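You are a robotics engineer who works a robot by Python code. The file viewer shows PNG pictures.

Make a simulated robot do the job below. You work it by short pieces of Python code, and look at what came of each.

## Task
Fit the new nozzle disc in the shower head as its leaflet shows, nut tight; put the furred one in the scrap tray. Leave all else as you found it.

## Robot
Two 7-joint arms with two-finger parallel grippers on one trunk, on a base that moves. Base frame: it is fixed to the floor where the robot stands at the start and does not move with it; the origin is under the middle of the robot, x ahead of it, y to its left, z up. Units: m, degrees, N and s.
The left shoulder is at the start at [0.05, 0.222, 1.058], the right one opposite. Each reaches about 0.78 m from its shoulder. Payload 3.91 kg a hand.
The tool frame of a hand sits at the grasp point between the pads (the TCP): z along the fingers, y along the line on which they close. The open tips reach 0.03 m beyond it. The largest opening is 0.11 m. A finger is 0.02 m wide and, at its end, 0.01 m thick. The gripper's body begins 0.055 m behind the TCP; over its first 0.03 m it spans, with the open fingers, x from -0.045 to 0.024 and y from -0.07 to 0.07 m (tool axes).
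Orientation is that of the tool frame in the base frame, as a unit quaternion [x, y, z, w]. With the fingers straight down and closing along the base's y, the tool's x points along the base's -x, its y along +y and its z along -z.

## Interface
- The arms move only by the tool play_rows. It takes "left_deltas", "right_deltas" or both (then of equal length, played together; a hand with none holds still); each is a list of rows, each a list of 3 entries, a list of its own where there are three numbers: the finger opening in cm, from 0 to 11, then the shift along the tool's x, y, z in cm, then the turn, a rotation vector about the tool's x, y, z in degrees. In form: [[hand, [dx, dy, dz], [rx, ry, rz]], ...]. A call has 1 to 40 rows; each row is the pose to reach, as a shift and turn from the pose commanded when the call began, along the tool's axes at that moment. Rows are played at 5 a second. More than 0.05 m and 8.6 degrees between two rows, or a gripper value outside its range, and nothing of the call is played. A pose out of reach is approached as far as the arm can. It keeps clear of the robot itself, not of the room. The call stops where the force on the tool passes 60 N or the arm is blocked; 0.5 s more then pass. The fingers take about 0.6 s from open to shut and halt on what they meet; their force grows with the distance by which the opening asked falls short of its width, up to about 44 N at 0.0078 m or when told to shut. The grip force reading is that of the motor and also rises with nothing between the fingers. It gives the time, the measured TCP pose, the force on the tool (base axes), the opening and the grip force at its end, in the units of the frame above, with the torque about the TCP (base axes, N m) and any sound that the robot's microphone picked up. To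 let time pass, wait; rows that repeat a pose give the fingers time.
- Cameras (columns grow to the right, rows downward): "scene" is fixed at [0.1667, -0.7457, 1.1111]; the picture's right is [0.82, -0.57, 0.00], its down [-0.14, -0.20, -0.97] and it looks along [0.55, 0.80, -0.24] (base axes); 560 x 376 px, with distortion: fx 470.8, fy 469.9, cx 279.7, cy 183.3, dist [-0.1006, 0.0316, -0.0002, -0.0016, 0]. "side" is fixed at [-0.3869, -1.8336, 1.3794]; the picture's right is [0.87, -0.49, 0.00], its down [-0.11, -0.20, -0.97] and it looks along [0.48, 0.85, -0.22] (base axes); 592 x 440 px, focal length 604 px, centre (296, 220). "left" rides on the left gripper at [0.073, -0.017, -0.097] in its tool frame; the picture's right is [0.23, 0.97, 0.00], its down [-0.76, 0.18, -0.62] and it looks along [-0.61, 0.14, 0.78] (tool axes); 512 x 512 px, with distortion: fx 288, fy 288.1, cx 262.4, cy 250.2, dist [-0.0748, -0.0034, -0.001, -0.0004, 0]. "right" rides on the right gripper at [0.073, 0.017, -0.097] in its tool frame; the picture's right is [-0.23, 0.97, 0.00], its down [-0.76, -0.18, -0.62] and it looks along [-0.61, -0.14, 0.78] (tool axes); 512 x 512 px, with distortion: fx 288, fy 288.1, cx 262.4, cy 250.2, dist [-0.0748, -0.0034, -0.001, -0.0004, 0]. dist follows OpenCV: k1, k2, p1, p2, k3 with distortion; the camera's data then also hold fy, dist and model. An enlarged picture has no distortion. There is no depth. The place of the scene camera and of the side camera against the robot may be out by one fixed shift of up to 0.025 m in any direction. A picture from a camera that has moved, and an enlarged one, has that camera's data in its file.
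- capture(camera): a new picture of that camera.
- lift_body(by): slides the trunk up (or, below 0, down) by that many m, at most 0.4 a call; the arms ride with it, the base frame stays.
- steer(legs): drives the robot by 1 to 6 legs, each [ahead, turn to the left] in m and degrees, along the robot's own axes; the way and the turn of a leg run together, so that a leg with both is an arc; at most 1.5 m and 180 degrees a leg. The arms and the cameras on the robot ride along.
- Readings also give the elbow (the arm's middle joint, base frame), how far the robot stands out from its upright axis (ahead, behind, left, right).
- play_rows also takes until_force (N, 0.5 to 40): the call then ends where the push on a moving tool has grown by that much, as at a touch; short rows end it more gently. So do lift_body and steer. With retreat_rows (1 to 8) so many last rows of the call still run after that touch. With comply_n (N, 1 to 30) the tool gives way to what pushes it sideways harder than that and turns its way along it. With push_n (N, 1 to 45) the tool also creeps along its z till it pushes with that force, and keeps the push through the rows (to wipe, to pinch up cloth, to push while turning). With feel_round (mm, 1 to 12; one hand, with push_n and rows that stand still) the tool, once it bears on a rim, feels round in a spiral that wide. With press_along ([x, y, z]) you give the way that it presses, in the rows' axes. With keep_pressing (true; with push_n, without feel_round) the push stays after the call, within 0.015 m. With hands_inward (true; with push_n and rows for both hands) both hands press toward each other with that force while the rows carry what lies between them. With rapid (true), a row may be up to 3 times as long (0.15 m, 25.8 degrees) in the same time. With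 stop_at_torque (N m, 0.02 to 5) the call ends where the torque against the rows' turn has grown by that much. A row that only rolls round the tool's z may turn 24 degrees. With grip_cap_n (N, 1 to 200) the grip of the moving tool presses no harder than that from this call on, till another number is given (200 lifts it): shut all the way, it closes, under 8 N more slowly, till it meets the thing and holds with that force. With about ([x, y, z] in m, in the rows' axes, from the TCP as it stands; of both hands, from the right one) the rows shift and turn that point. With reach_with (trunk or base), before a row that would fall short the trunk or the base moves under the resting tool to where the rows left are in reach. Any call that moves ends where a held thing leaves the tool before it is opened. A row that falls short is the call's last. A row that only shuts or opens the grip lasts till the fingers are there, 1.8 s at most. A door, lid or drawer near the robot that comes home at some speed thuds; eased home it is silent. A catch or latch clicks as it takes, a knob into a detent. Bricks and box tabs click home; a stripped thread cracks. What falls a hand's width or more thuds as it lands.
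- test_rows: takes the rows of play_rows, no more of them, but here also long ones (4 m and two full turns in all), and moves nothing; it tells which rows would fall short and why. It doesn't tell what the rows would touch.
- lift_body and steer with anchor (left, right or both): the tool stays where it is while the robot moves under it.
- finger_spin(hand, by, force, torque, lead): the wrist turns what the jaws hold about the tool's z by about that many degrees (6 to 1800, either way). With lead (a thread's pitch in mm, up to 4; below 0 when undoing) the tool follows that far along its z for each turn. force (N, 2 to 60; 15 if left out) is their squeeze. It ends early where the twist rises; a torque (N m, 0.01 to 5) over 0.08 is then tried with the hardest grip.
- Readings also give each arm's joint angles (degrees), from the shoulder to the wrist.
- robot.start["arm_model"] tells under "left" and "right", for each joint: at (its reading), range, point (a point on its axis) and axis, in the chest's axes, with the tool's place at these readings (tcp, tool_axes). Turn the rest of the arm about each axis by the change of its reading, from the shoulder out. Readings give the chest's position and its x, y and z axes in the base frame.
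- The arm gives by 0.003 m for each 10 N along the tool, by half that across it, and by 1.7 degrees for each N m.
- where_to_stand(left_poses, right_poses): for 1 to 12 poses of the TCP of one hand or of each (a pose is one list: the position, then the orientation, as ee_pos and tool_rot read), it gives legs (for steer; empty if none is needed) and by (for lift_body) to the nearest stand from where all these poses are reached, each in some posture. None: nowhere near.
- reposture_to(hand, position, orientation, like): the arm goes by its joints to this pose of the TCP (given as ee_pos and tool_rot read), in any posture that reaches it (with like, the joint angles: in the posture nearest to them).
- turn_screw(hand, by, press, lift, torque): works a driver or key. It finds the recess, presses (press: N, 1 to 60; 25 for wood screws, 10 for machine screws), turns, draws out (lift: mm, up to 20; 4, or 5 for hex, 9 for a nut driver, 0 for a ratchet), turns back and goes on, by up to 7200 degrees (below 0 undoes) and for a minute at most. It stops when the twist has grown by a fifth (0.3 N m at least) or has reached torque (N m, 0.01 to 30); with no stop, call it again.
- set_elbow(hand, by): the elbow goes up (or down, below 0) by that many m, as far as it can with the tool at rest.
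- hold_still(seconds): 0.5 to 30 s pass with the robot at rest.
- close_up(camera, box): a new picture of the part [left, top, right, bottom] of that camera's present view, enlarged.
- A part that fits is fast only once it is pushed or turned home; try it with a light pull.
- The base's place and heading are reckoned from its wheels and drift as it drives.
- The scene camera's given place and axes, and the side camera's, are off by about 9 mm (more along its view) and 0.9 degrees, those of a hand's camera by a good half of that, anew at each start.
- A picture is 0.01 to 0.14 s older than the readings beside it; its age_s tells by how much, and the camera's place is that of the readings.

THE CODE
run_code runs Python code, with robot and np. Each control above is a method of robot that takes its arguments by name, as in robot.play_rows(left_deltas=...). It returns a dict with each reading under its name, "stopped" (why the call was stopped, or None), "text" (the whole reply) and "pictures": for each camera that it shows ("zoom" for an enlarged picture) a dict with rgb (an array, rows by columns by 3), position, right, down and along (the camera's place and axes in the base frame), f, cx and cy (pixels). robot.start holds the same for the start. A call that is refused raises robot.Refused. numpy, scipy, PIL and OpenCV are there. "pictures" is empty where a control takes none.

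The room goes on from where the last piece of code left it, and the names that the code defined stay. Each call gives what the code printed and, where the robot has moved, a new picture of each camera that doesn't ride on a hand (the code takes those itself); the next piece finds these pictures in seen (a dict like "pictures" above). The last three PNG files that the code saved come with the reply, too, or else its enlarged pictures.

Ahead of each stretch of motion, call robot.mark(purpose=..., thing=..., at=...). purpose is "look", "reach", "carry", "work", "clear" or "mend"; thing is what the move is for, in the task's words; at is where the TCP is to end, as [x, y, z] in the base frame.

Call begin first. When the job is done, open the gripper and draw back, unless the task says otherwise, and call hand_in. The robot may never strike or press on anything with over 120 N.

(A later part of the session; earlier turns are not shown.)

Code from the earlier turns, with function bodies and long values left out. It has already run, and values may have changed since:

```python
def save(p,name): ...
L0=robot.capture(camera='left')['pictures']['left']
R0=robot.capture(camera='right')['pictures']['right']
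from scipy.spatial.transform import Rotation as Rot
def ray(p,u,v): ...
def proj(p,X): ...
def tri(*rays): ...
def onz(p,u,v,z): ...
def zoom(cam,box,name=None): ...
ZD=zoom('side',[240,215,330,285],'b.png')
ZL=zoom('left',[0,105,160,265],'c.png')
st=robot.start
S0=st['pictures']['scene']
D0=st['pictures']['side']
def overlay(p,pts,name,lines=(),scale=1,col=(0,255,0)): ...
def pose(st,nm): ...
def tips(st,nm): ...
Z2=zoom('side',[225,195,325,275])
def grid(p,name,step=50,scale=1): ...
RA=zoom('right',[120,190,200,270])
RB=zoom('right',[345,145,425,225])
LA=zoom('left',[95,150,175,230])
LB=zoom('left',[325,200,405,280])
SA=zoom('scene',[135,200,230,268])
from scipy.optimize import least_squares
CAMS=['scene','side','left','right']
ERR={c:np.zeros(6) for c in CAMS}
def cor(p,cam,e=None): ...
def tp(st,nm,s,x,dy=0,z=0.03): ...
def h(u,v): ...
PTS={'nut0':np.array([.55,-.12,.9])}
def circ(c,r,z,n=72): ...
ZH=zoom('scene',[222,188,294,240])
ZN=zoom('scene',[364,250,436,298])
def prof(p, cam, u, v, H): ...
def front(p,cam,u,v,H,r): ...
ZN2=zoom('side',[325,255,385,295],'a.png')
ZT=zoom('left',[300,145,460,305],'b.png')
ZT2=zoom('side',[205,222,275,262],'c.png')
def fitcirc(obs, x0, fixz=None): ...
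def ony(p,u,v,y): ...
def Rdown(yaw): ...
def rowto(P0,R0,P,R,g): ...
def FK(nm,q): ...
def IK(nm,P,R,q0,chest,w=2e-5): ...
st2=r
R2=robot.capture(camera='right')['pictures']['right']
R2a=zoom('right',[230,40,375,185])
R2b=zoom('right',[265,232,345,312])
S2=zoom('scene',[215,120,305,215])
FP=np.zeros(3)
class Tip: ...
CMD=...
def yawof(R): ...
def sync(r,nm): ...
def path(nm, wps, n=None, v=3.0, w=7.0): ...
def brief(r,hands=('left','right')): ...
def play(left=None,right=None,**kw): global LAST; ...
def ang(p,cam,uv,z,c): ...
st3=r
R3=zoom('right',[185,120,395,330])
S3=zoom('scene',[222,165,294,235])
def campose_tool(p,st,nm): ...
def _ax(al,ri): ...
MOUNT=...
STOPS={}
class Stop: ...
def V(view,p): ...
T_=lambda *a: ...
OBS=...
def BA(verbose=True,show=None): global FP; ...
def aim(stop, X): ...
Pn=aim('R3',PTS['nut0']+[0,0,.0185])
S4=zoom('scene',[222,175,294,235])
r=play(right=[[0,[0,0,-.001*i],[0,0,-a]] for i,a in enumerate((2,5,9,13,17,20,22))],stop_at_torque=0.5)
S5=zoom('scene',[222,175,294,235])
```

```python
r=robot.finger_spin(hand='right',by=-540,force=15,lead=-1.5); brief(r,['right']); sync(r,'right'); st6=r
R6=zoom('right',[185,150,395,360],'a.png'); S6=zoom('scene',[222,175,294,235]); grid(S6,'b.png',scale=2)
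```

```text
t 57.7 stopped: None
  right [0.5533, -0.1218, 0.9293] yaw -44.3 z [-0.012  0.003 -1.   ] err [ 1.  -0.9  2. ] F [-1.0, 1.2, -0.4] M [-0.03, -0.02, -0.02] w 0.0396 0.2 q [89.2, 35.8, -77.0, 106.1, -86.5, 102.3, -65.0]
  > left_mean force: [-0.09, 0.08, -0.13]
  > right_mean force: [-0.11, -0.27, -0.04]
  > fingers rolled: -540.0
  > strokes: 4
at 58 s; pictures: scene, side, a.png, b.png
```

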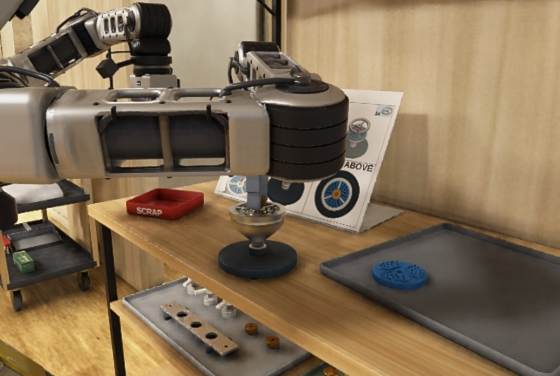

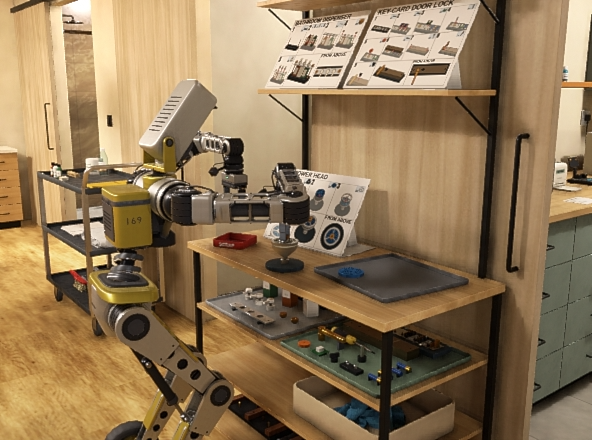

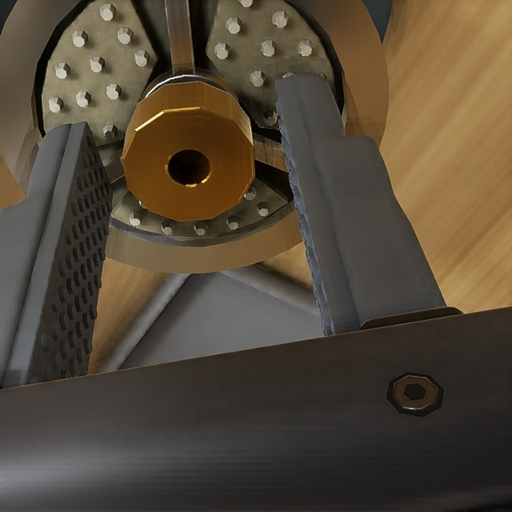

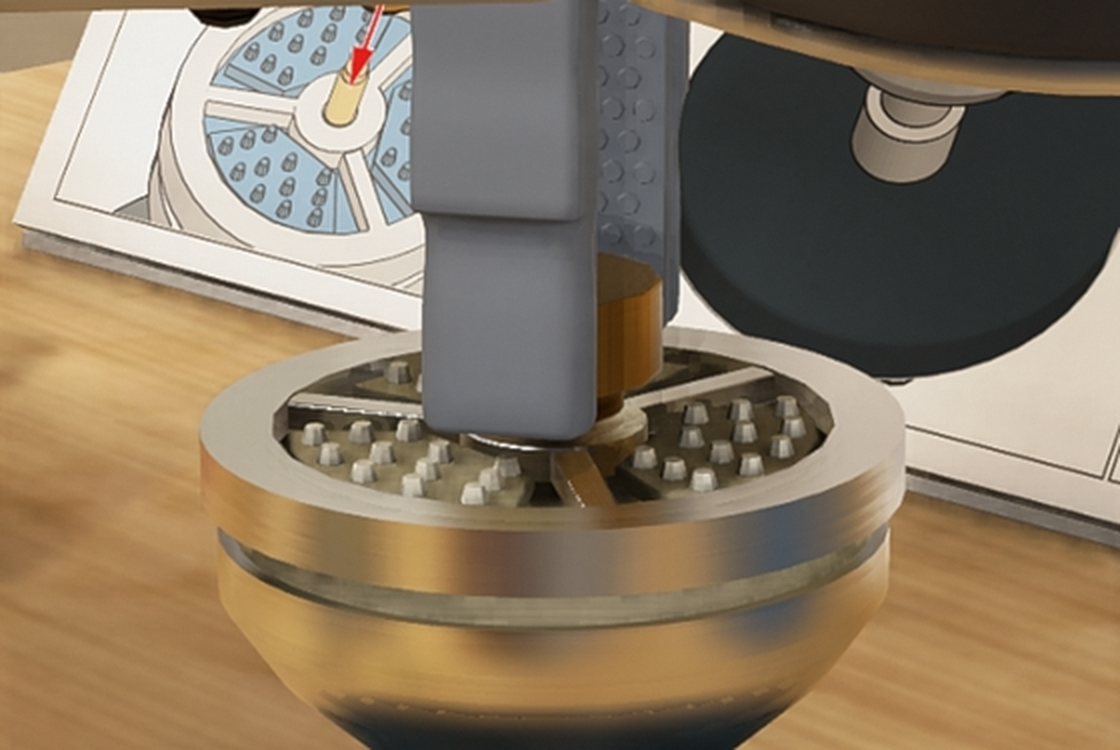

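```python
r=robot.finger_spin(hand='right',by=-1800,force=15,lead=-1.25); brief(r,['right']); sync(r,'right'); st7=r
R7=zoom('right',[185,150,395,360],'a.png'); S7=zoom('scene',[222,175,294,235]); grid(S7,'b.png',scale=2)
```

```text
t 127.1 stopped: None
  right [0.5532, -0.1208, 0.9341] yaw 36.3 z [ 0.004 -0.005 -1.   ] err [-0.1  1.   4.8] F [-0.4, -0.4, -0.8] M [0.03, -0.01, -0.01] w 0.0397 0.0 q [90.4, 35.8, -78.5, 106.5, -86.6, 101.5, -145.2]
  > left_mean force: [0.05, 0.22, 0.19]
  > right_mean force: [-0.46, 0.23, -0.24]
  > fingers rolled: -980.0
  > strokes: 6
at 127 s; pictures: scene, side, a.png, b.png
```

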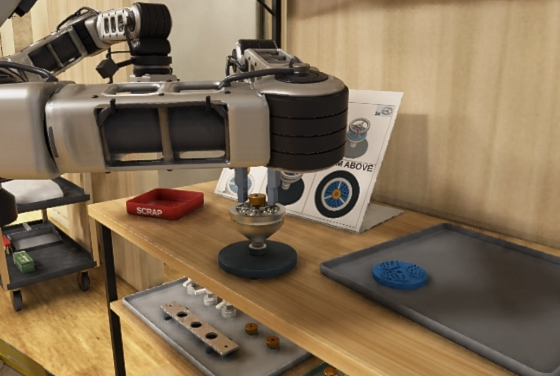

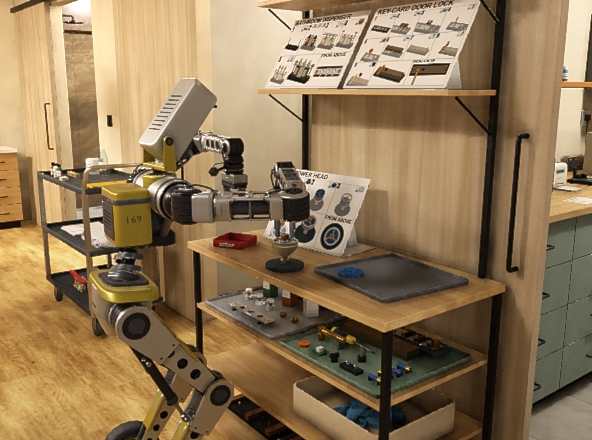

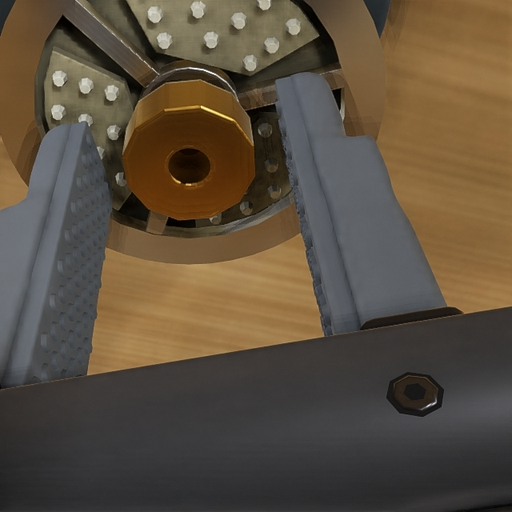

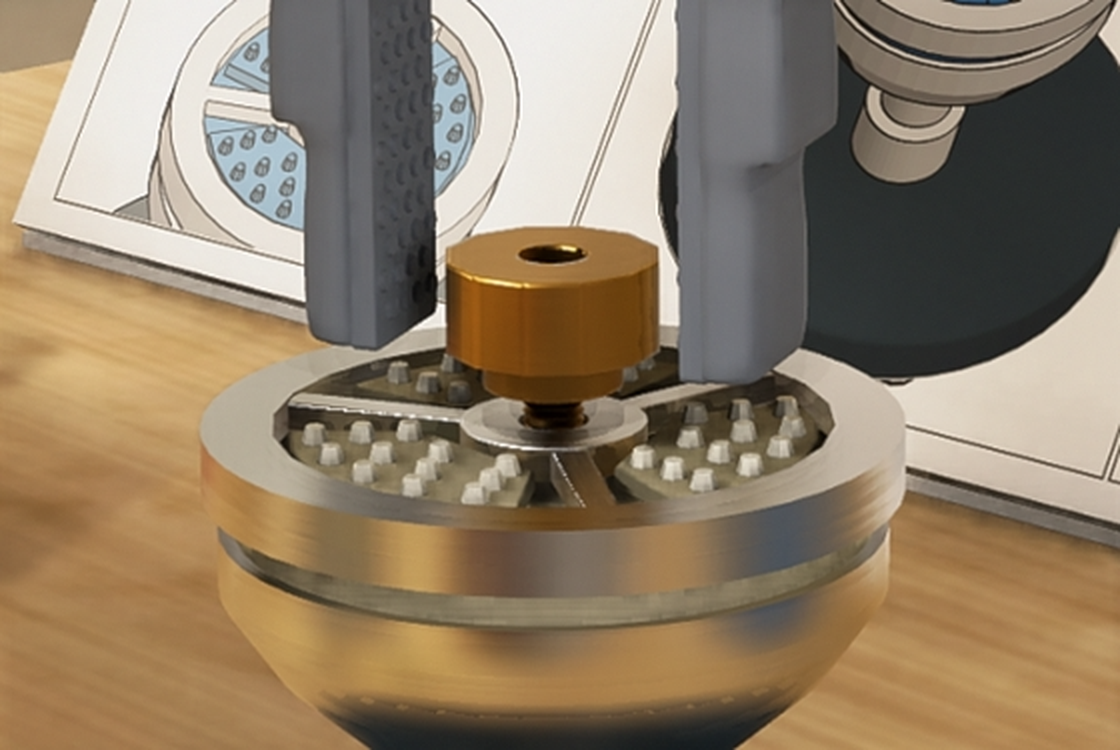

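```python
print(st7['text']); print(st6['text'][-300:])
H=PTS['nut0'][:2].copy()
print(prof(S7,'scene',*h(553,254),H),prof(S4,'scene',*h(553,293),H))
```

```text
time_s: 127.1
left_ee_pos: [0.4596, 0.0704, 0.9974]
left_tool_rot: [0.001, 1.0, 0.0, 0.0]
left_ft_force: [0.4, 0.0, -0.3]
left_mean force: [0.05, 0.22, 0.19]
left_moment: [-0.02, -0.03, 0.01]
left_grip_width: 0.11
left_grasp_force: 0.0
left_joint angles: [118.1, 30.7, -92.9, 118.2, -63.3, 88.9, -93.4]
left_elbow: [0.4273, 0.3565, 1.1823]
right_ee_pos: [0.5532, -0.1208, 0.9341]
right_tool_rot: [-0.311, 0.95, -0.003, 0.001]
right_ft_force: [-0.4, -0.4, -0.8]
right_mean force: [-0.46, 0.23, -0.24]
right_moment: [0.03, -0.01, -0.01]
right_grip_width: 0.0397
right_grasp_force: 0.0
right_joint angles: [90.4, 35.8, -78.5, 106.5, -86.6, 101.5, -145.2]
right_elbow: [0.4421, -0.3807, 1.0649]
trunk travel left (down, up): [-0.3, 0.182]
robot x, y, heading: [0.1405, 0.0018, -0.3]
stands out: [0.466, 0.293, 0.414, 0.443]
chest position: [0.1395, 0.0003, 1.0609]
chest axes: [[1.0, 0.0005, 0.0], [-0.0005, 1.0, 0.0], [0.0, 0.0, 1.0]]
fingers rolled: -980.0
strokes: 6
: [0.4426, -0.3808, 1.0583]
trunk travel left (down, up): [-0.302, 0.18]
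robot x, y, heading: [0.1405, 0.0018, -0.3]
stands out: [0.471, 0.293, 0.414, 0.444]
chest position: [0.14, 0.001, 1.0563]
chest axes: [[1.0, 0.0005, 0.0], [-0.0005, 1.0, 0.0], [0.0, 0.0, 1.0]]
fingers rolled: -540.0
strokes: 4
(np.float64(0.00010644352779787833), np.float64(0.9142856133725581)) (np.float64(5.576896258167323e-05), np.float64(0.9091410412046028))
at 127 s; pictures: none, as the robot has not moved
```

```python
r=robot.finger_spin(hand='right',by=-1800,force=15,lead=-1.25); brief(r,['right']); sync(r,'right'); st8=r
R8=zoom('right',[185,150,395,360],'a.png'); S8=zoom('scene',[222,175,294,235]); grid(S8,'b.png',scale=2)
```

```text
t 173.0 stopped: it has come off its thread and is still held
  right [0.5535, -0.1207, 0.9405] yaw 36.7 z [-0.007 -0.011 -1.   ] err [0.3 0.1 6.4] F [-0.2, -1.4, -0.2] M [0.01, -0.01, 0.01] w 0.0257 12.7 q [89.9, 35.3, -77.0, 105.7, -86.2, 103.2, -145.8]
  > fingers rolled: -421.0
  > strokes: 6
at 173 s; pictures: scene, side, a.png, b.png
```

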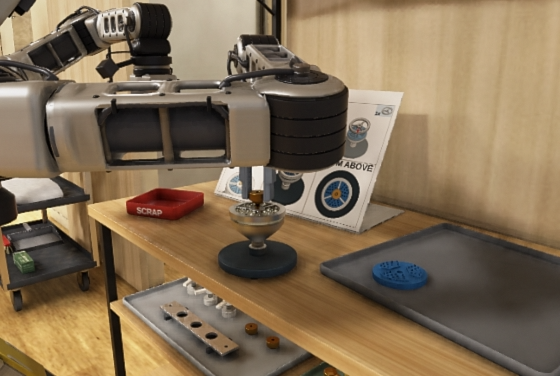

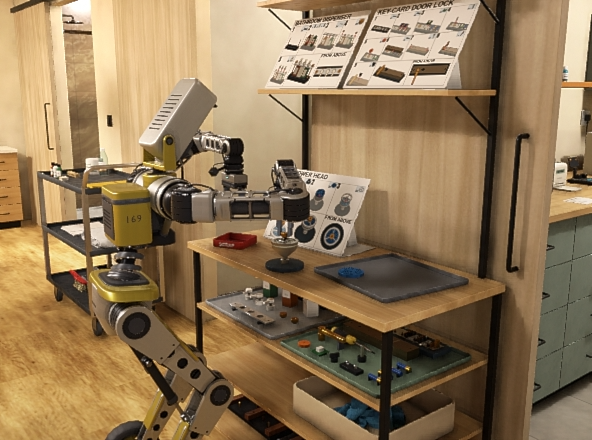

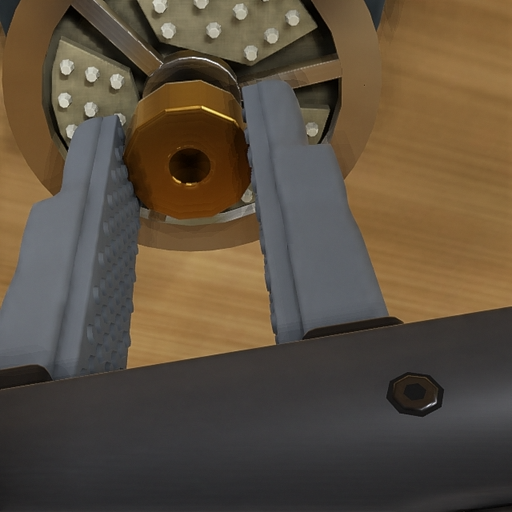

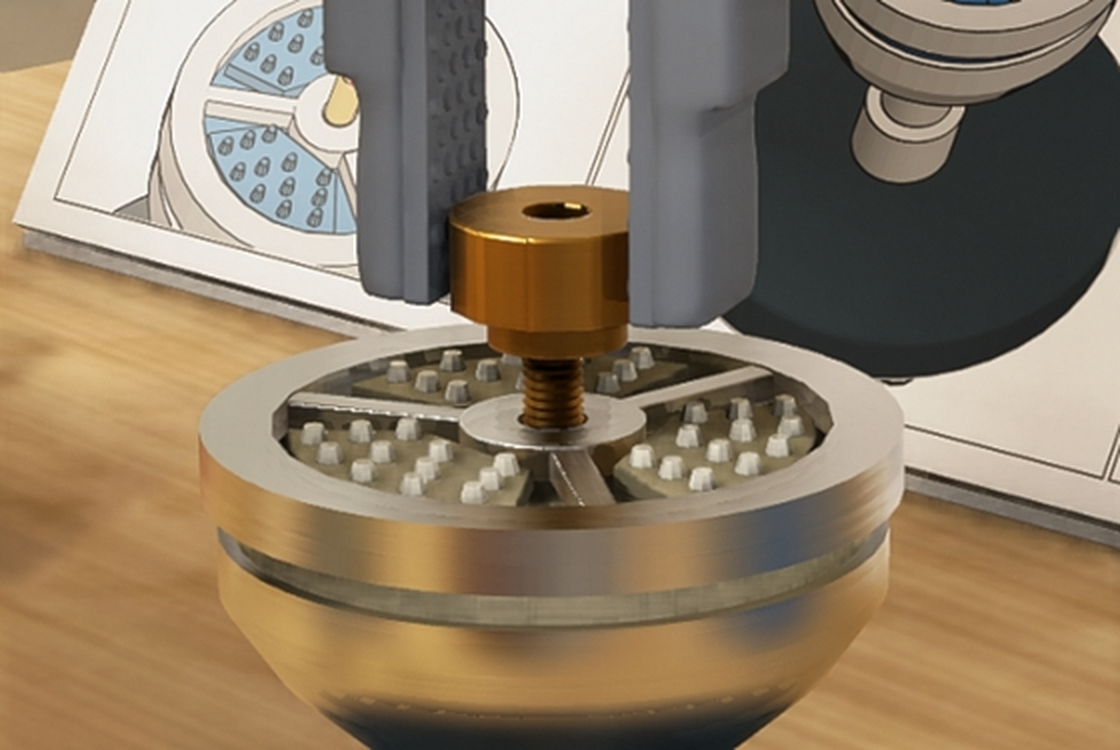

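```python
CMD['right'][2]=0.; sync(st8,'left')
Pn=np.array([.555,-.335,.837]); P0=CMD['right'][0]
robot.mark(purpose='carry',thing='nut',at=Pn.tolist())
rr=path('right',[([P0[0],P0[1],.958],36.7,0),([.554,-.15,.972],30,0),([.555,-.27,.94],5,0),([.555,-.33,.88],-10,0),([.555,-.335,.849],-10,0)])
hold=lambda nm,n:[[CMD[nm][2],[0,0,0],[0,0,0]]]*n
ll=hold('left',5)+path('left',[([.549,-.112,.985],-10,11)],n=len(rr)-5)
print(len(rr),robot.test_rows(left_deltas=ll,right_deltas=rr)['text'])
r=play(left=ll,right=rr,grip_cap_n=15); st9=r
L9=robot.capture(camera='left')['pictures']['left']; save(L9,'a.png')
S9=zoom('scene',[222,175,294,235]); grid(S9,'b.png',scale=2)
```

```text
14 every row is in reach
t 176.2 stopped: None
  left [0.5506, -0.1125, 0.985] yaw -9.9 z [ 0.002  0.004 -1.   ] err [ 1.6 -0.5  0. ] F [-0.3, 0.2, 0.4] M [0.0, 0.01, -0.02] w 0.11 0.0 q [110.0, -7.6, -93.6, 69.5, -69.3, 91.3, -113.2]
  right [0.5549, -0.3352, 0.8476] yaw -9.6 z [-0.002 -0.002 -1.   ] err [-0.1 -0.2 -1.4] F [0.0, 0.3, -0.1] M [-0.02, 0.0, 0.0] w 0.0257 13.0 q [81.8, 69.1, -84.9, 106.3, -93.4, 88.6, -133.2]
  > left joints allow a turn about the tool's z of: [60.0, -280.0]
  > right joints allow a turn about the tool's z of: [300.0, -40.0]
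at 176 s; pictures: scene, side, a.png, b.png
```

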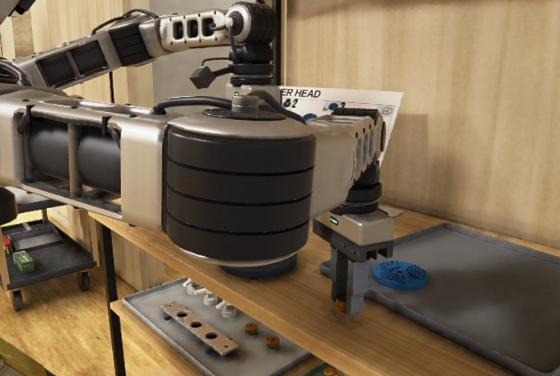

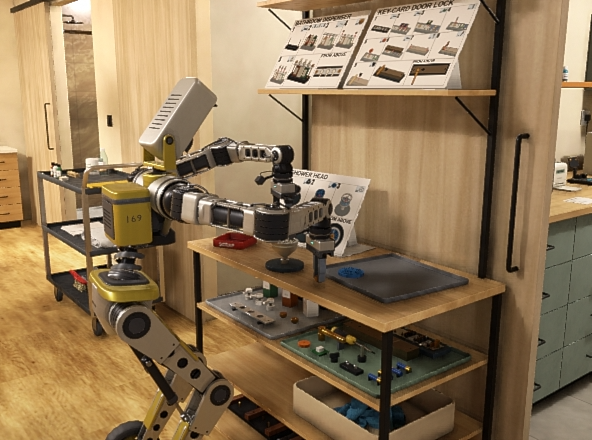

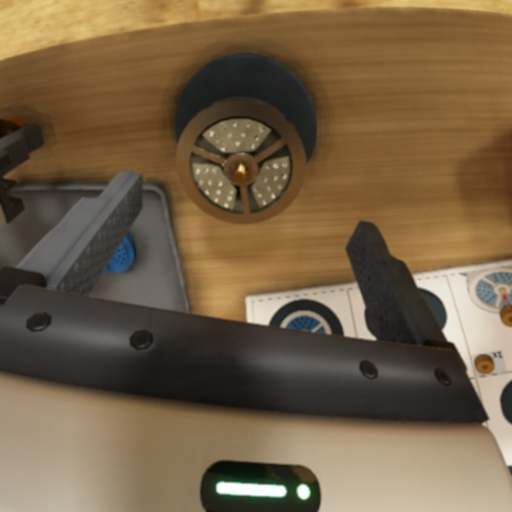

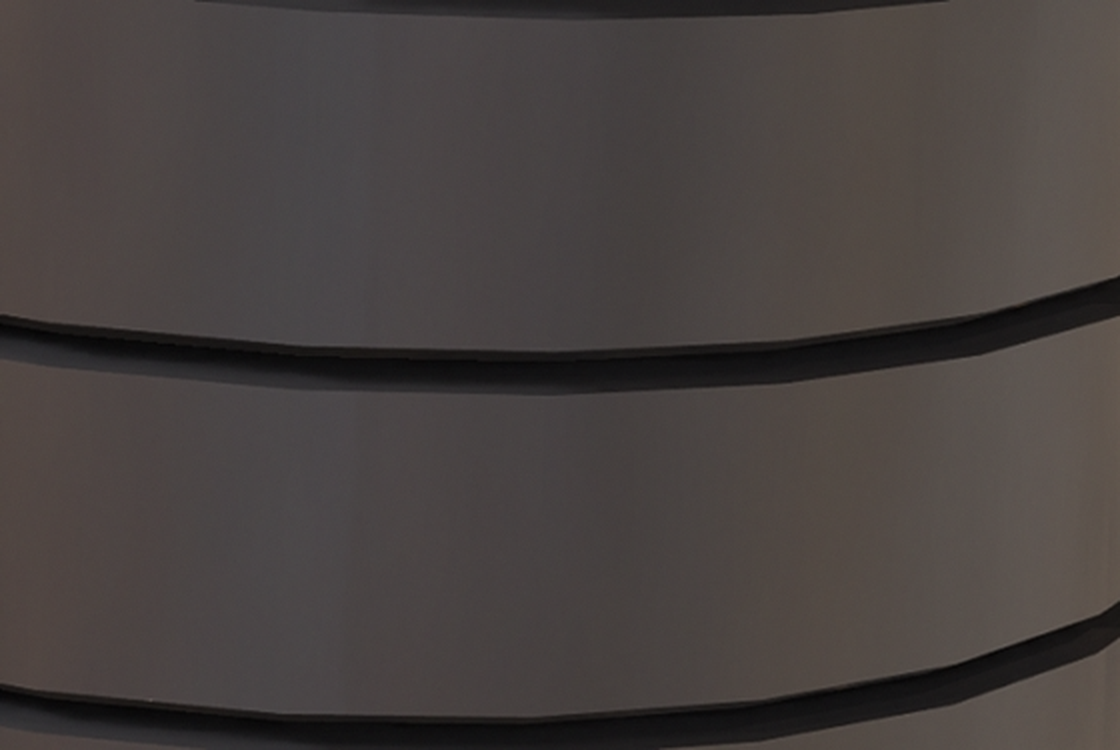

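```python
L9a=zoom('left',[170,92,315,237]); grid(L9a,'a.png',scale=2)
r=play(right=[[0,[0,0,d],[0,0,0]] for d in (.4,.7,.9,1.05,1.2,1.35,1.5,1.65)],until_force=2.5); st10=r
S10=zoom('scene',[315,270,385,325]); grid(S10,'b.png',scale=2)
R10=zoom('right',[185,150,395,360],'c.png')
```

```text
t 178.2 stopped: stopped in row 8 (right hand): the force on the tool changed by as much as was asked; the commanded pose now lies on the row's line, as far along as the tool got
  right [0.5542, -0.3364, 0.8355] yaw -10.1 z [-0.004  0.    -1.   ] err [-0.8 -1.4  3. ] F [-0.7, -0.8, -0.2] M [-0.01, -0.02, -0.01] w 0.0257 13.7 q [80.4, 69.0, -85.4, 106.1, -94.5, 86.8, -132.7]
  > right joints allow a turn about the tool's z of: [300.0, -40.0]
  > stopped in row 8 (right hand): the force on the tool changed by as much as was asked; the commanded pose now lies on the row's line, as far along as the tool got
at 178 s; pictures: scene, side, a.png, b.png, c.png
```

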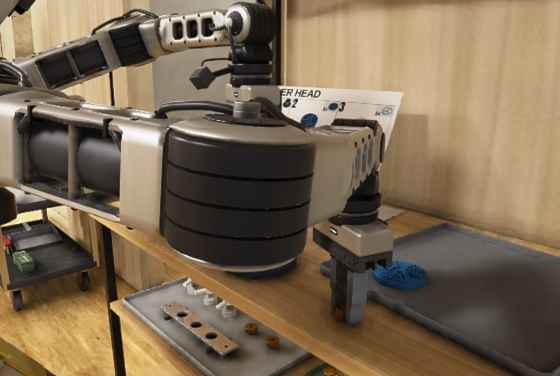

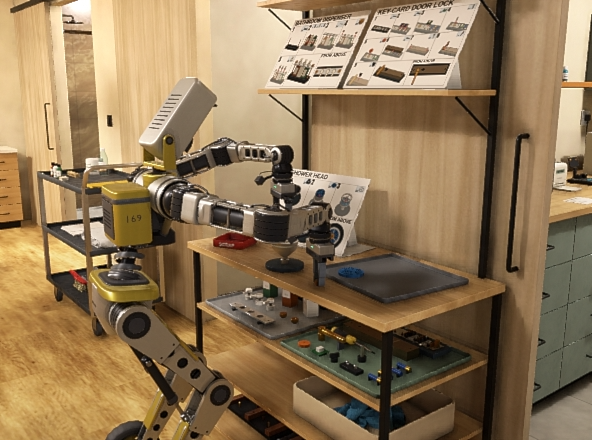

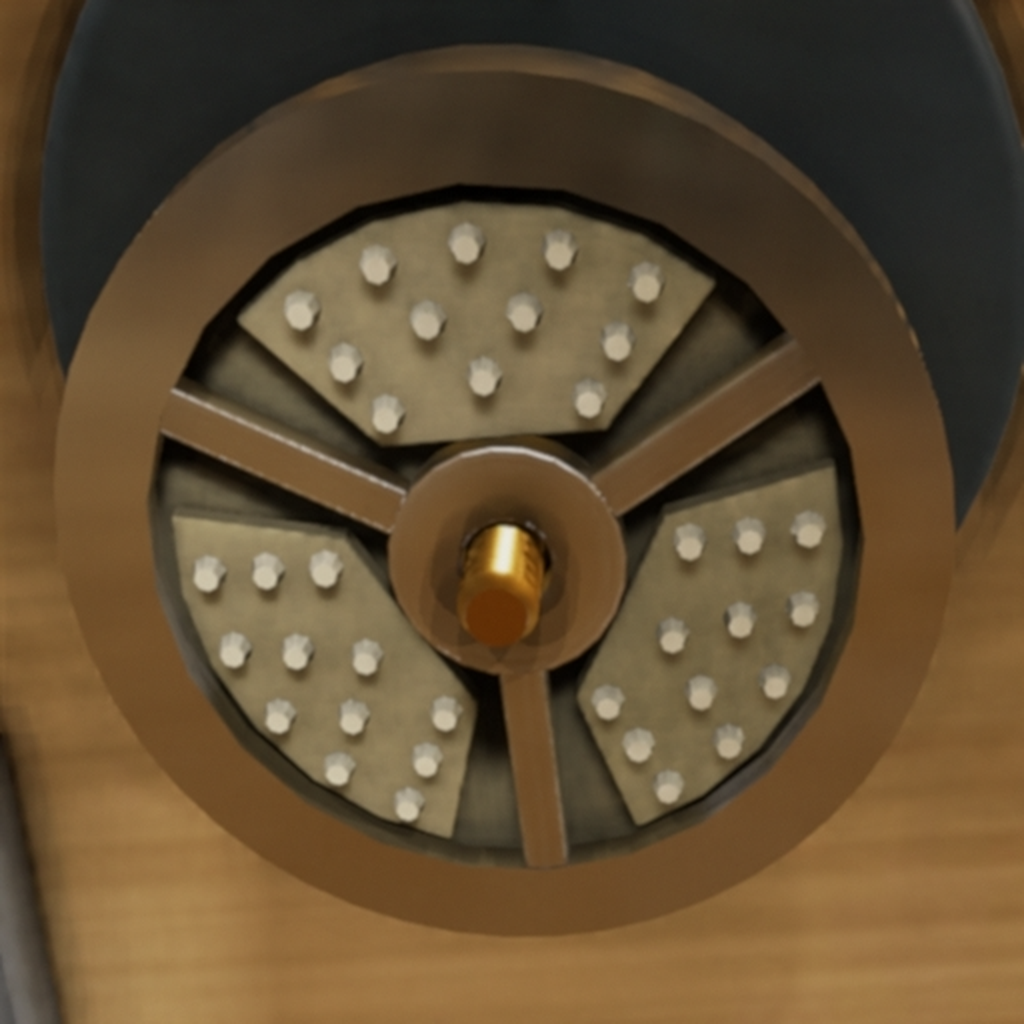

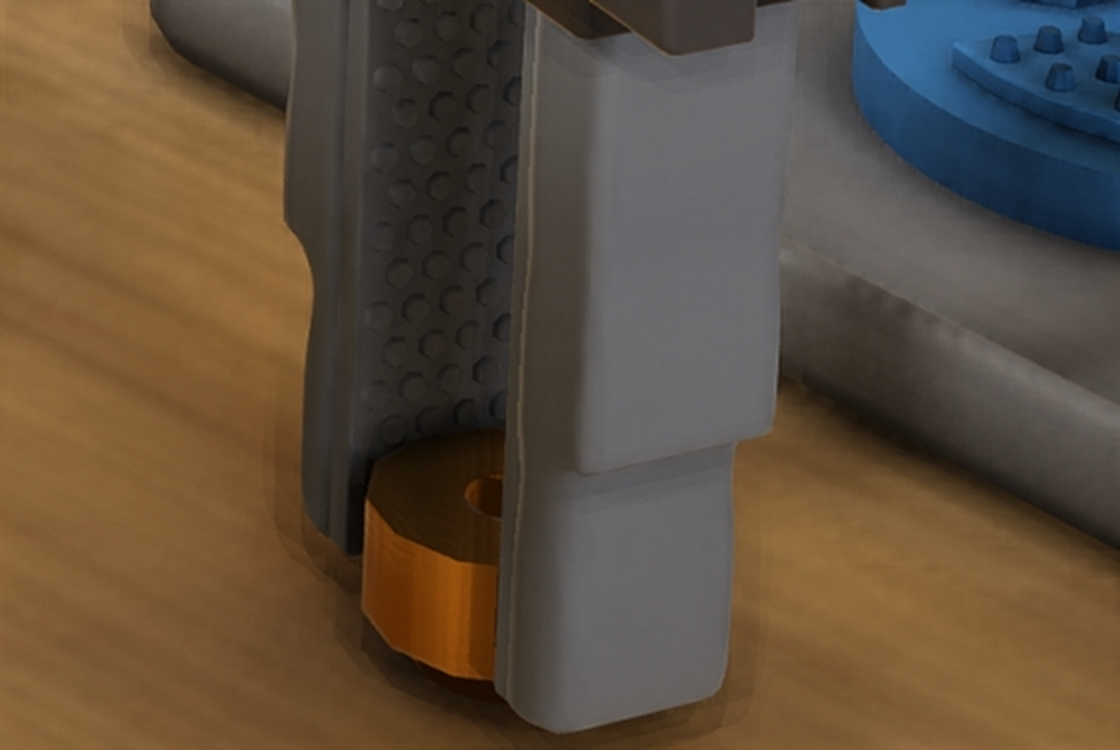

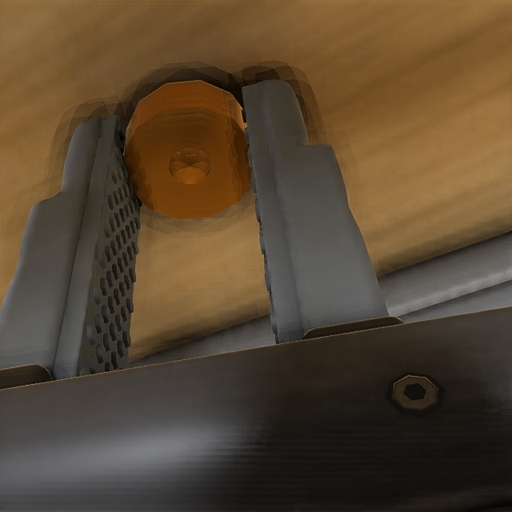

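```python
Stop('L9',st9,'left',L9)
OBS+=[('L9',L9a,'nA',*h(647,286),1.2),('L9',L9a,'nB',*h(301,312),1.2),('L9',L9a,'nC',*h(809,531),1.2),('L9',L9a,'nD',*h(668,790),1.2),('L9',L9a,'nE',*h(207,576),1.2),('L9',L9a,'nF',*h(408,806),1.2)]
BA()
def discfit(view,p,uvs,z,two=True):
    X=np.array([onz(V(view,p),*(h(*uv) if two else uv),z)[:2] for uv in uvs])
    s=least_squares(lambda x:np.linalg.norm(X-x[:2],axis=1)-x[2],[*X.mean(0),.03],x_scale=.001).x
    a=np.degrees(np.arctan2(*(X-s[:2]).T[::-1])); return s,a
s,a=discfit('R2',R2b,[(311,420),(246,632),(567,348),(776,490),(703,672),(430,743)],PTS['new0'][2]+.005); print('new',s,a,np.sort(a%120))
s,a=discfit('R2',R2a,[(345,333),(218,638),(628,296),(771,574),(362,843),(636,812)],.8924); print('old',s,a,np.sort(a%120))
s,a=discfit('L9',L9a,[(647,286),(301,312),(809,531),(668,790),(207,576),(408,806)],.8924); print('old',s,a,np.sort(a%120))
print('ring',discfit('L9',L9a,[(56,500),(953,520),(530,937),(200,812),(830,815),(510,72),(180,205),(820,203)],.8924)[0])
print('hub',discfit('L9',L9a,[(388,565),(626,560),(507,446),(510,675),(424,476),(592,478)],.8924)[0])
print('stud top',prof(L9a,'left',*h(495,617),PTS['nut0'][:2]))
```

```text
L9 cam-vs-tcp [-1.6  0.2 -0.2] [0.01 0.29 0.04]
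shift [0.0137 0.0104 0.0011] FP [-0.2664  0.6539  0.1283] cost 15.21008830493821
scene [ 4.9 -7.8 15.2] [-0.25 -0.28 -0.19]
side [ 8.3 -2.5 20.1] [0.81 0.38 0.02]
left [ 5.  -2.2 -1.9] [-0.    0.05 -0.38]
right [-0.4  2.6 -4.7] [ 0.2  -0.05  0.19]
nut0 [ 0.553  -0.1214  0.9093] [0.4 0.4 0.8]
new0 [ 0.698  -0.2966  0.8113] [1.2 1.1 1.3]
scrapP [0.4657 0.2221 0.8141] [1.4 2.2 2.2]
nA [ 0.525  -0.109   0.8924] [0.5 0.5 0.8]
nB [ 0.5294 -0.141   0.8923] [0.5 0.5 0.8]
nC [ 0.5473 -0.0915  0.8925] [0.5 0.5 1.3]
nD [ 0.5773 -0.1035  0.8924] [0.7 0.5 1.3]
nE [ 0.5559 -0.1518  0.8924] [0.5 0.5 0.8]
nF [ 0.5813 -0.1318  0.8923] [0.5 0.5 0.9]
R0 [ 0.3436 -0.3129  0.9769] [-0.3  0.  -0.1] [-0.    0.01  0.01]
L0 [0.4597 0.0705 0.9986] [-0.2 -0.1 -0.1] [-0.03 -0.02 -0.02]
R2 [ 0.5403 -0.1549  1.0094] [0.8 0.2 0.3] [ 0.02  0.   -0.05]
R3 [ 0.5521 -0.1222  0.9586] [ 0.1 -0.5  0. ] [-0.03  0.02  0.01]
L9 [ 0.5496 -0.1121  0.9848] [-0.5  0.4 -0.1] [0.01 0.02 0.03]
big: []
new [ 0.6976 -0.2962  0.0304] [ 170.2631 -125.6351  114.4346   50.6112   -4.9993  -69.5821] [ 50.2631  50.4179  50.6112 114.3649 114.4346 115.0007]
old [ 0.5527 -0.1215  0.0304] [ 155.9559 -140.1332  100.0396   36.1131  -83.7857  -19.5963] [ 35.9559  36.1131  36.2143  99.8668 100.0396 100.4037]
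old [ 0.5527 -0.1214  0.0304] [ 155.8183 -140.0318  100.0819   35.9572  -84.0204  -20.0837] [ 35.8183  35.9572  35.9796  99.9163  99.9682 100.0819]
ring [ 0.5529 -0.1213  0.0448]
hub [ 0.5527 -0.1213  0.0121]
stud top (np.float64(0.0009002591226879327), np.float64(0.9028539651584364))
at 178 s; pictures: none, as the robot has not moved
```

```python
NUT_P=CMD['right'][0].copy(); NUT_R=CMD['right'][1]
Ph=np.array([.696,-.300,.925])
robot.mark(purpose='clear',thing='nut',at=Ph.tolist())
P0=NUT_P
rr=[[3.4,[0,0,0],[0,0,0]],[4.2,[0,0,0],[0,0,0]]]
CMD['right'][2]=4.2
rr+=path('right',[(P0+[0,0,.022],-10,4.6),([.585,-.332,.895],-7,6.5),([.66,-.31,.925],2,9.5),(Ph,6,10.4)])
print(len(rr),robot.test_rows(right_deltas=rr)['text'])
r=play(right=rr); st11=r
R11=robot.capture(camera='right')['pictures']['right']; save(R11,'a.png')
S11=zoom('scene',[222,175,294,235]); grid(S11,'b.png',scale=2)
S11n=zoom('scene',[315,280,375,335]); save(S11n,'c.png')
```

```text
11 every row is in reach
t 181.1 stopped: None
  right [0.6966, -0.2985, 0.9248] yaw 6.1 z [ 0.006  0.002 -1.   ] err [ 0.6  1.5 -0.2] F [0.6, 0.0, -0.5] M [-0.01, -0.03, -0.04] w 0.1036 0.0 q [91.0, 40.4, -80.9, 65.3, -93.4, 98.9, -161.4]
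  > right joints allow a turn about the tool's z of: [330.0, -10.0]
at 181 s; pictures: scene, side, a.png, b.png, c.png
```

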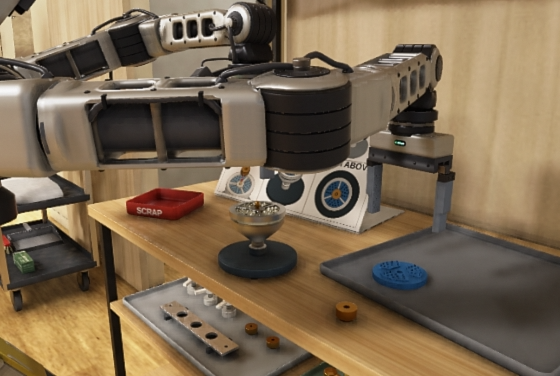

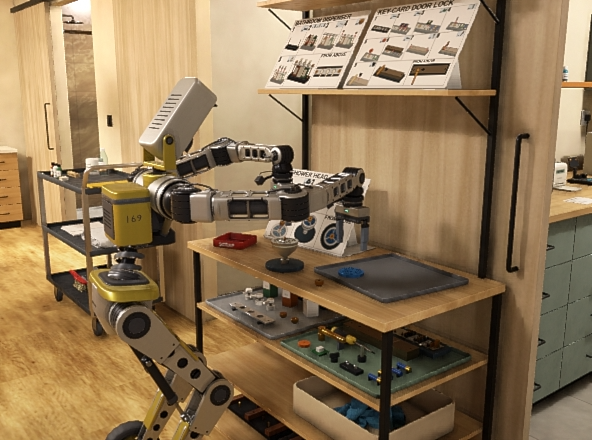

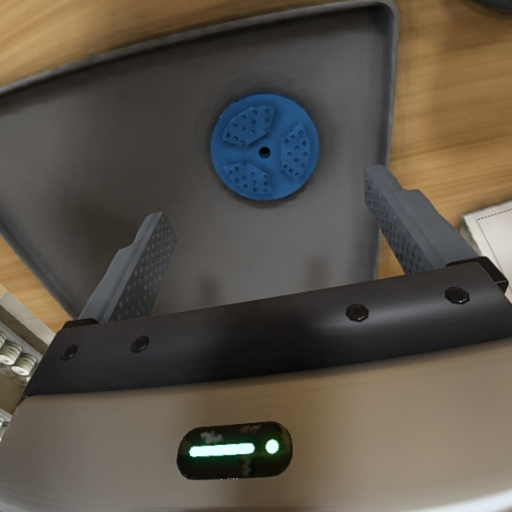

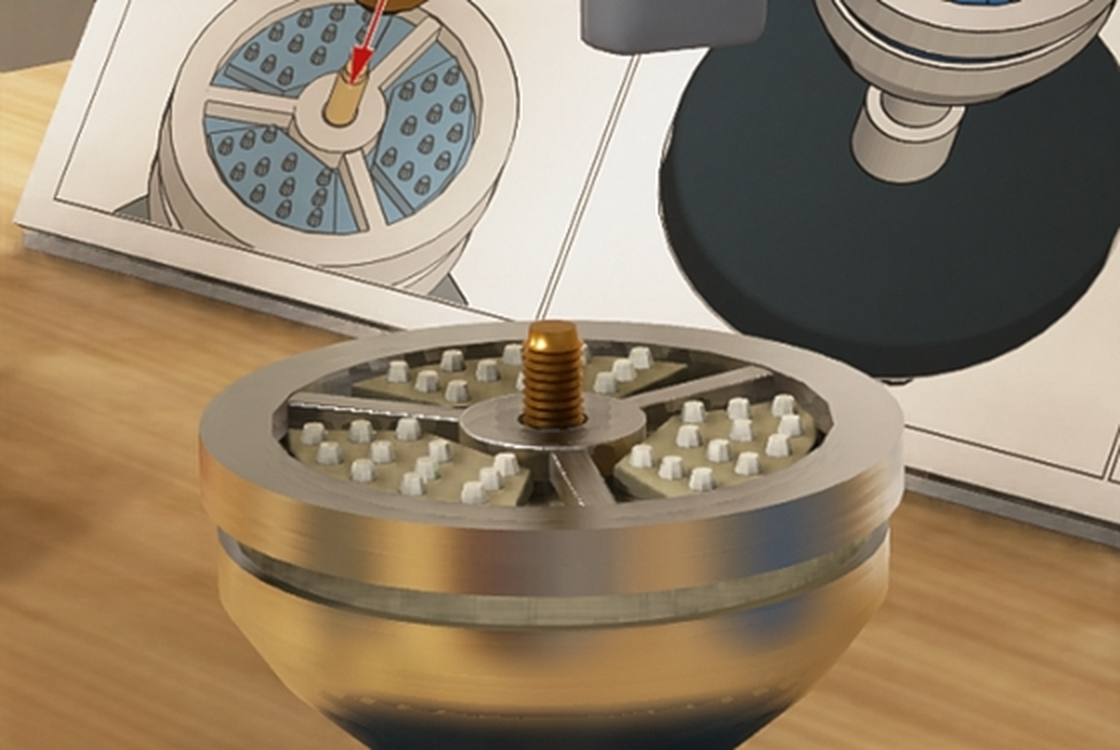

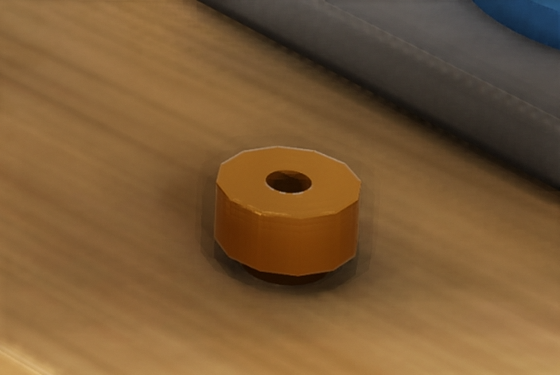

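```python
H=np.array([.5528,-.1213]); print(prof(S11,'scene',*h(553,327),H))
STOPS['L9'].off=CMD['left'][0]-STOPS['L9'].T()[0]
Pr=aim('L9',[H[0],H[1],.915])
robot.mark(purpose='reach',thing='spoked ring',at=Pr.tolist())
r=play(left=path('left',[(Pr+[0,0,.025],-10,10.6),(Pr,-10,10.0)],n=7)); st12=r
L12=zoom('left',[110,120,390,400]); grid(L12,'a.png',scale=2)
Stop('L12',st12,'left',L12)
S12=zoom('scene',[222,175,294,235]); overlay(cor(S12,'scene'),tips(st12,'left'),'b.png',scale=2)
print(proj(V('L12',L12),[[*H,.8924],[*H,.9045]])*2+.5)
```

```text
(np.float64(0.00022662134716338496), np.float64(0.904651474738223))
t 182.9 stopped: None
  left [0.5527, -0.1221, 0.9139] yaw -9.8 z [ 0.002  0.002 -1.   ] err [ 0.5 -0.9 -1.3] F [0.6, 0.1, 0.4] M [0.0, -0.01, -0.02] w 0.1011 0.1 q [103.1, -9.2, -98.5, 70.5, -74.3, 84.7, -111.9]
  > left joints allow a turn about the tool's z of: [60.0, -290.0]
L12 cam-vs-tcp [0.7 2.2 1.4] [-0.01  0.16 -0.03]
[[523.1456 376.3396]
 [520.4009 427.0099]]
at 183 s; pictures: scene, side, a.png, b.png
```

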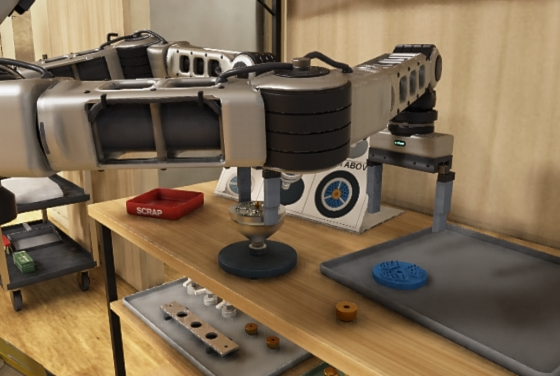

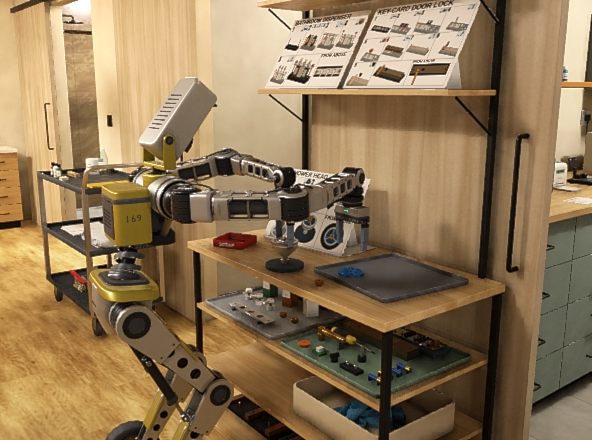

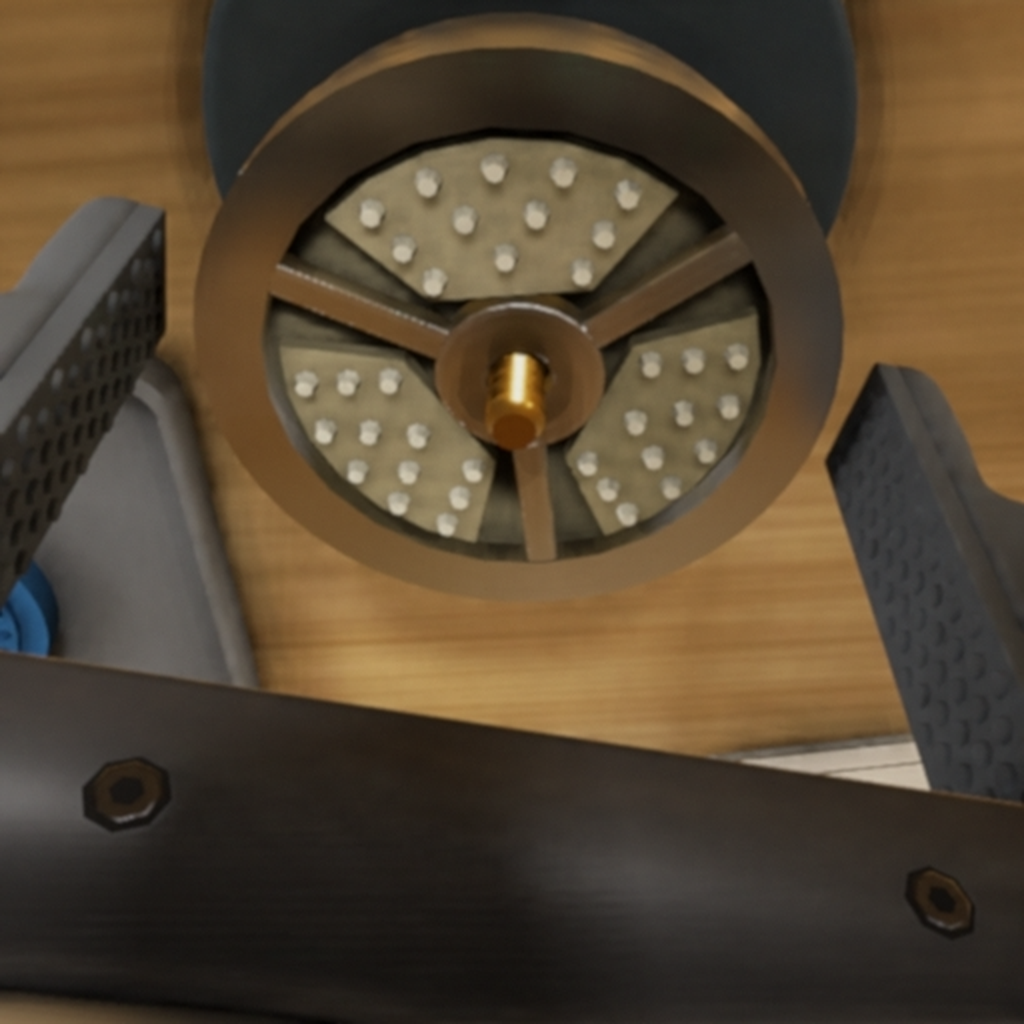

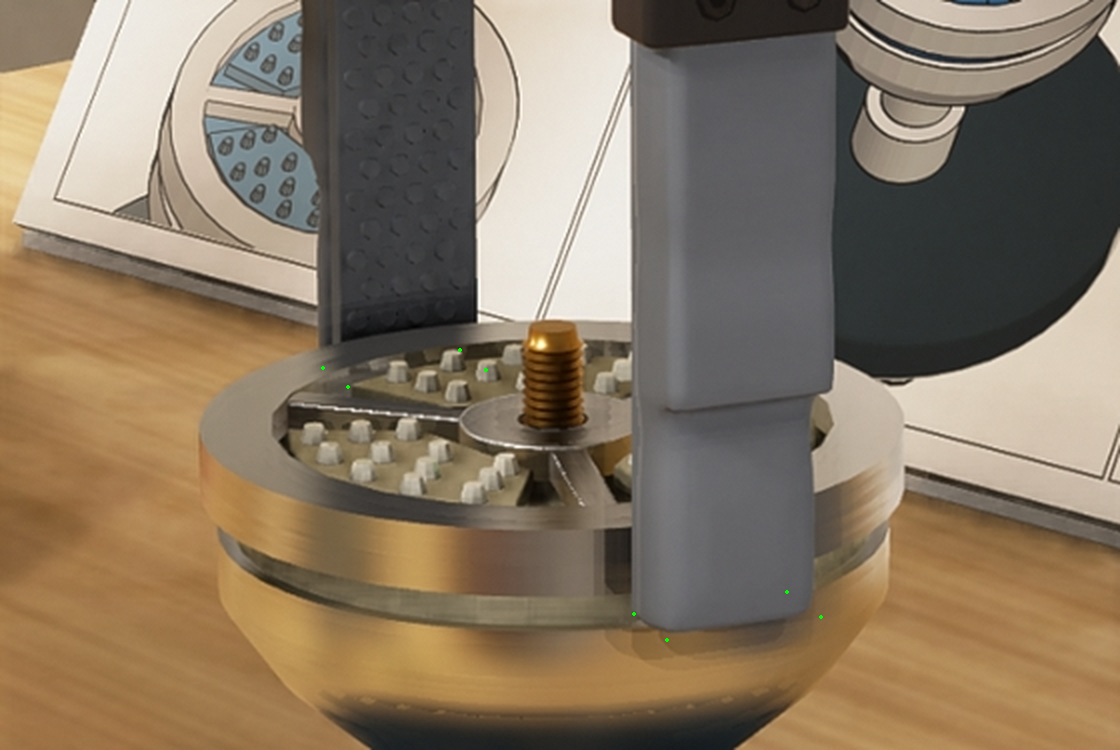

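```python
PTS['stud']=np.array([*H,.9046])
OBS+=[('L12',L12,'nA',*h(629,197),1.2),('L12',L12,'nB',*h(371,216),1.2),('L12',L12,'nC',*h(737,359),1.2),('L12',L12,'nD',*h(626,515),1.2),('L12',L12,'nE',*h(304,386),1.2),('L12',L12,'nF',*h(446,526),1.2),
 ('L12',L12,'stud',*h(515,430),1.),('L9',L9a,'stud',*h(495,617),1.2),('scene',S11,'stud',*h(553,327),1.),
 ('L12',L12,T_('L12',-1,1),*h(165,211),1.2),('L12',L12,T_('L12',-1,-1),*h(166,332),1.2),('L12',L12,T_('L12',1,1),*h(877,364),1.2),('L12',L12,T_('L12',1,-1),*h(825,461),1.2),
 ('scene',S12,T_('L12',-1,1),*h(634,609),2.)]
BA(show=['nut0','stud','new0'])
print('ring top centre in tool',STOPS['L12'].tool([*PTS['stud'][:2],.8924])*1000)
```

```text
shift [0.0134 0.0101 0.0013] FP [-0.2908  0.6756  0.1206] cost 17.679307240924395
scene [ 4.8 -7.8 14.9] [-0.25 -0.26 -0.19]
side [ 8.  -2.5 19.4] [0.81 0.39 0.01]
left [ 5.1 -2.5 -1.9] [-0.1   0.04 -0.38]
right [-0.3  2.6 -4.7] [ 0.18 -0.07  0.2 ]
nut0 [ 0.5531 -0.1215  0.9093] [0.4 0.4 0.7]
new0 [ 0.698  -0.2968  0.8113] [1.1 1.  1.2]
stud [ 0.5528 -0.1219  0.9048] [0.4 0.4 0.8]
R0 [ 0.3436 -0.313   0.9769] [-0.3  0.  -0.1] [-0.    0.01  0.  ]
L0 [0.4598 0.0705 0.9986] [-0.1 -0.2 -0.1] [-0.04 -0.02 -0.02]
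R2 [ 0.5404 -0.1549  1.0095] [0.9 0.1 0.3] [ 0.02 -0.   -0.06]
R3 [ 0.5522 -0.1223  0.9586] [ 0.3 -0.5  0. ] [-0.04  0.02  0.02]
L9 [ 0.5496 -0.1121  0.9848] [-0.4  0.3 -0.2] [-0.    0.02  0.02]
L12 [ 0.5526 -0.1211  0.9144] [-0.3  0.2  0. ] [ 0.01 -0.    0.02]
big: []
ring top centre in tool [-0.3434 -0.773  22.0053]
at 183 s; pictures: none, as the robot has not moved
```

```python
r=play(left=[[0,[-.02,-.06,0],[0,0,0]]]+[[0,[-.02,-.06,0],[0,0,0]]]*2,grip_cap_n=18); st13=r
L13=zoom('left',[110,120,390,400]); save(L13,'a.png')
RING_P=CMD['left'][0].copy(); RING_R=CMD['left'][1]
```

```text
t 184.4 stopped: None
  left [0.5528, -0.122, 0.9139] yaw -9.8 z [ 0.002  0.002 -1.   ] err [ 0.5 -0.2 -1.3] F [0.1, 0.7, 1.4] M [0.04, 0.02, -0.01] w 0.0892 17.4 q [103.1, -9.1, -98.4, 70.5, -74.3, 84.7, -111.9]
  > left_mean force: [-0.38, -0.26, 0.01]
  > right_mean force: [-0.1, -0.1, 0.07]
  > left joints allow a turn about the tool's z of: [60.0, -290.0]
at 184 s; pictures: scene, side, a.png
```

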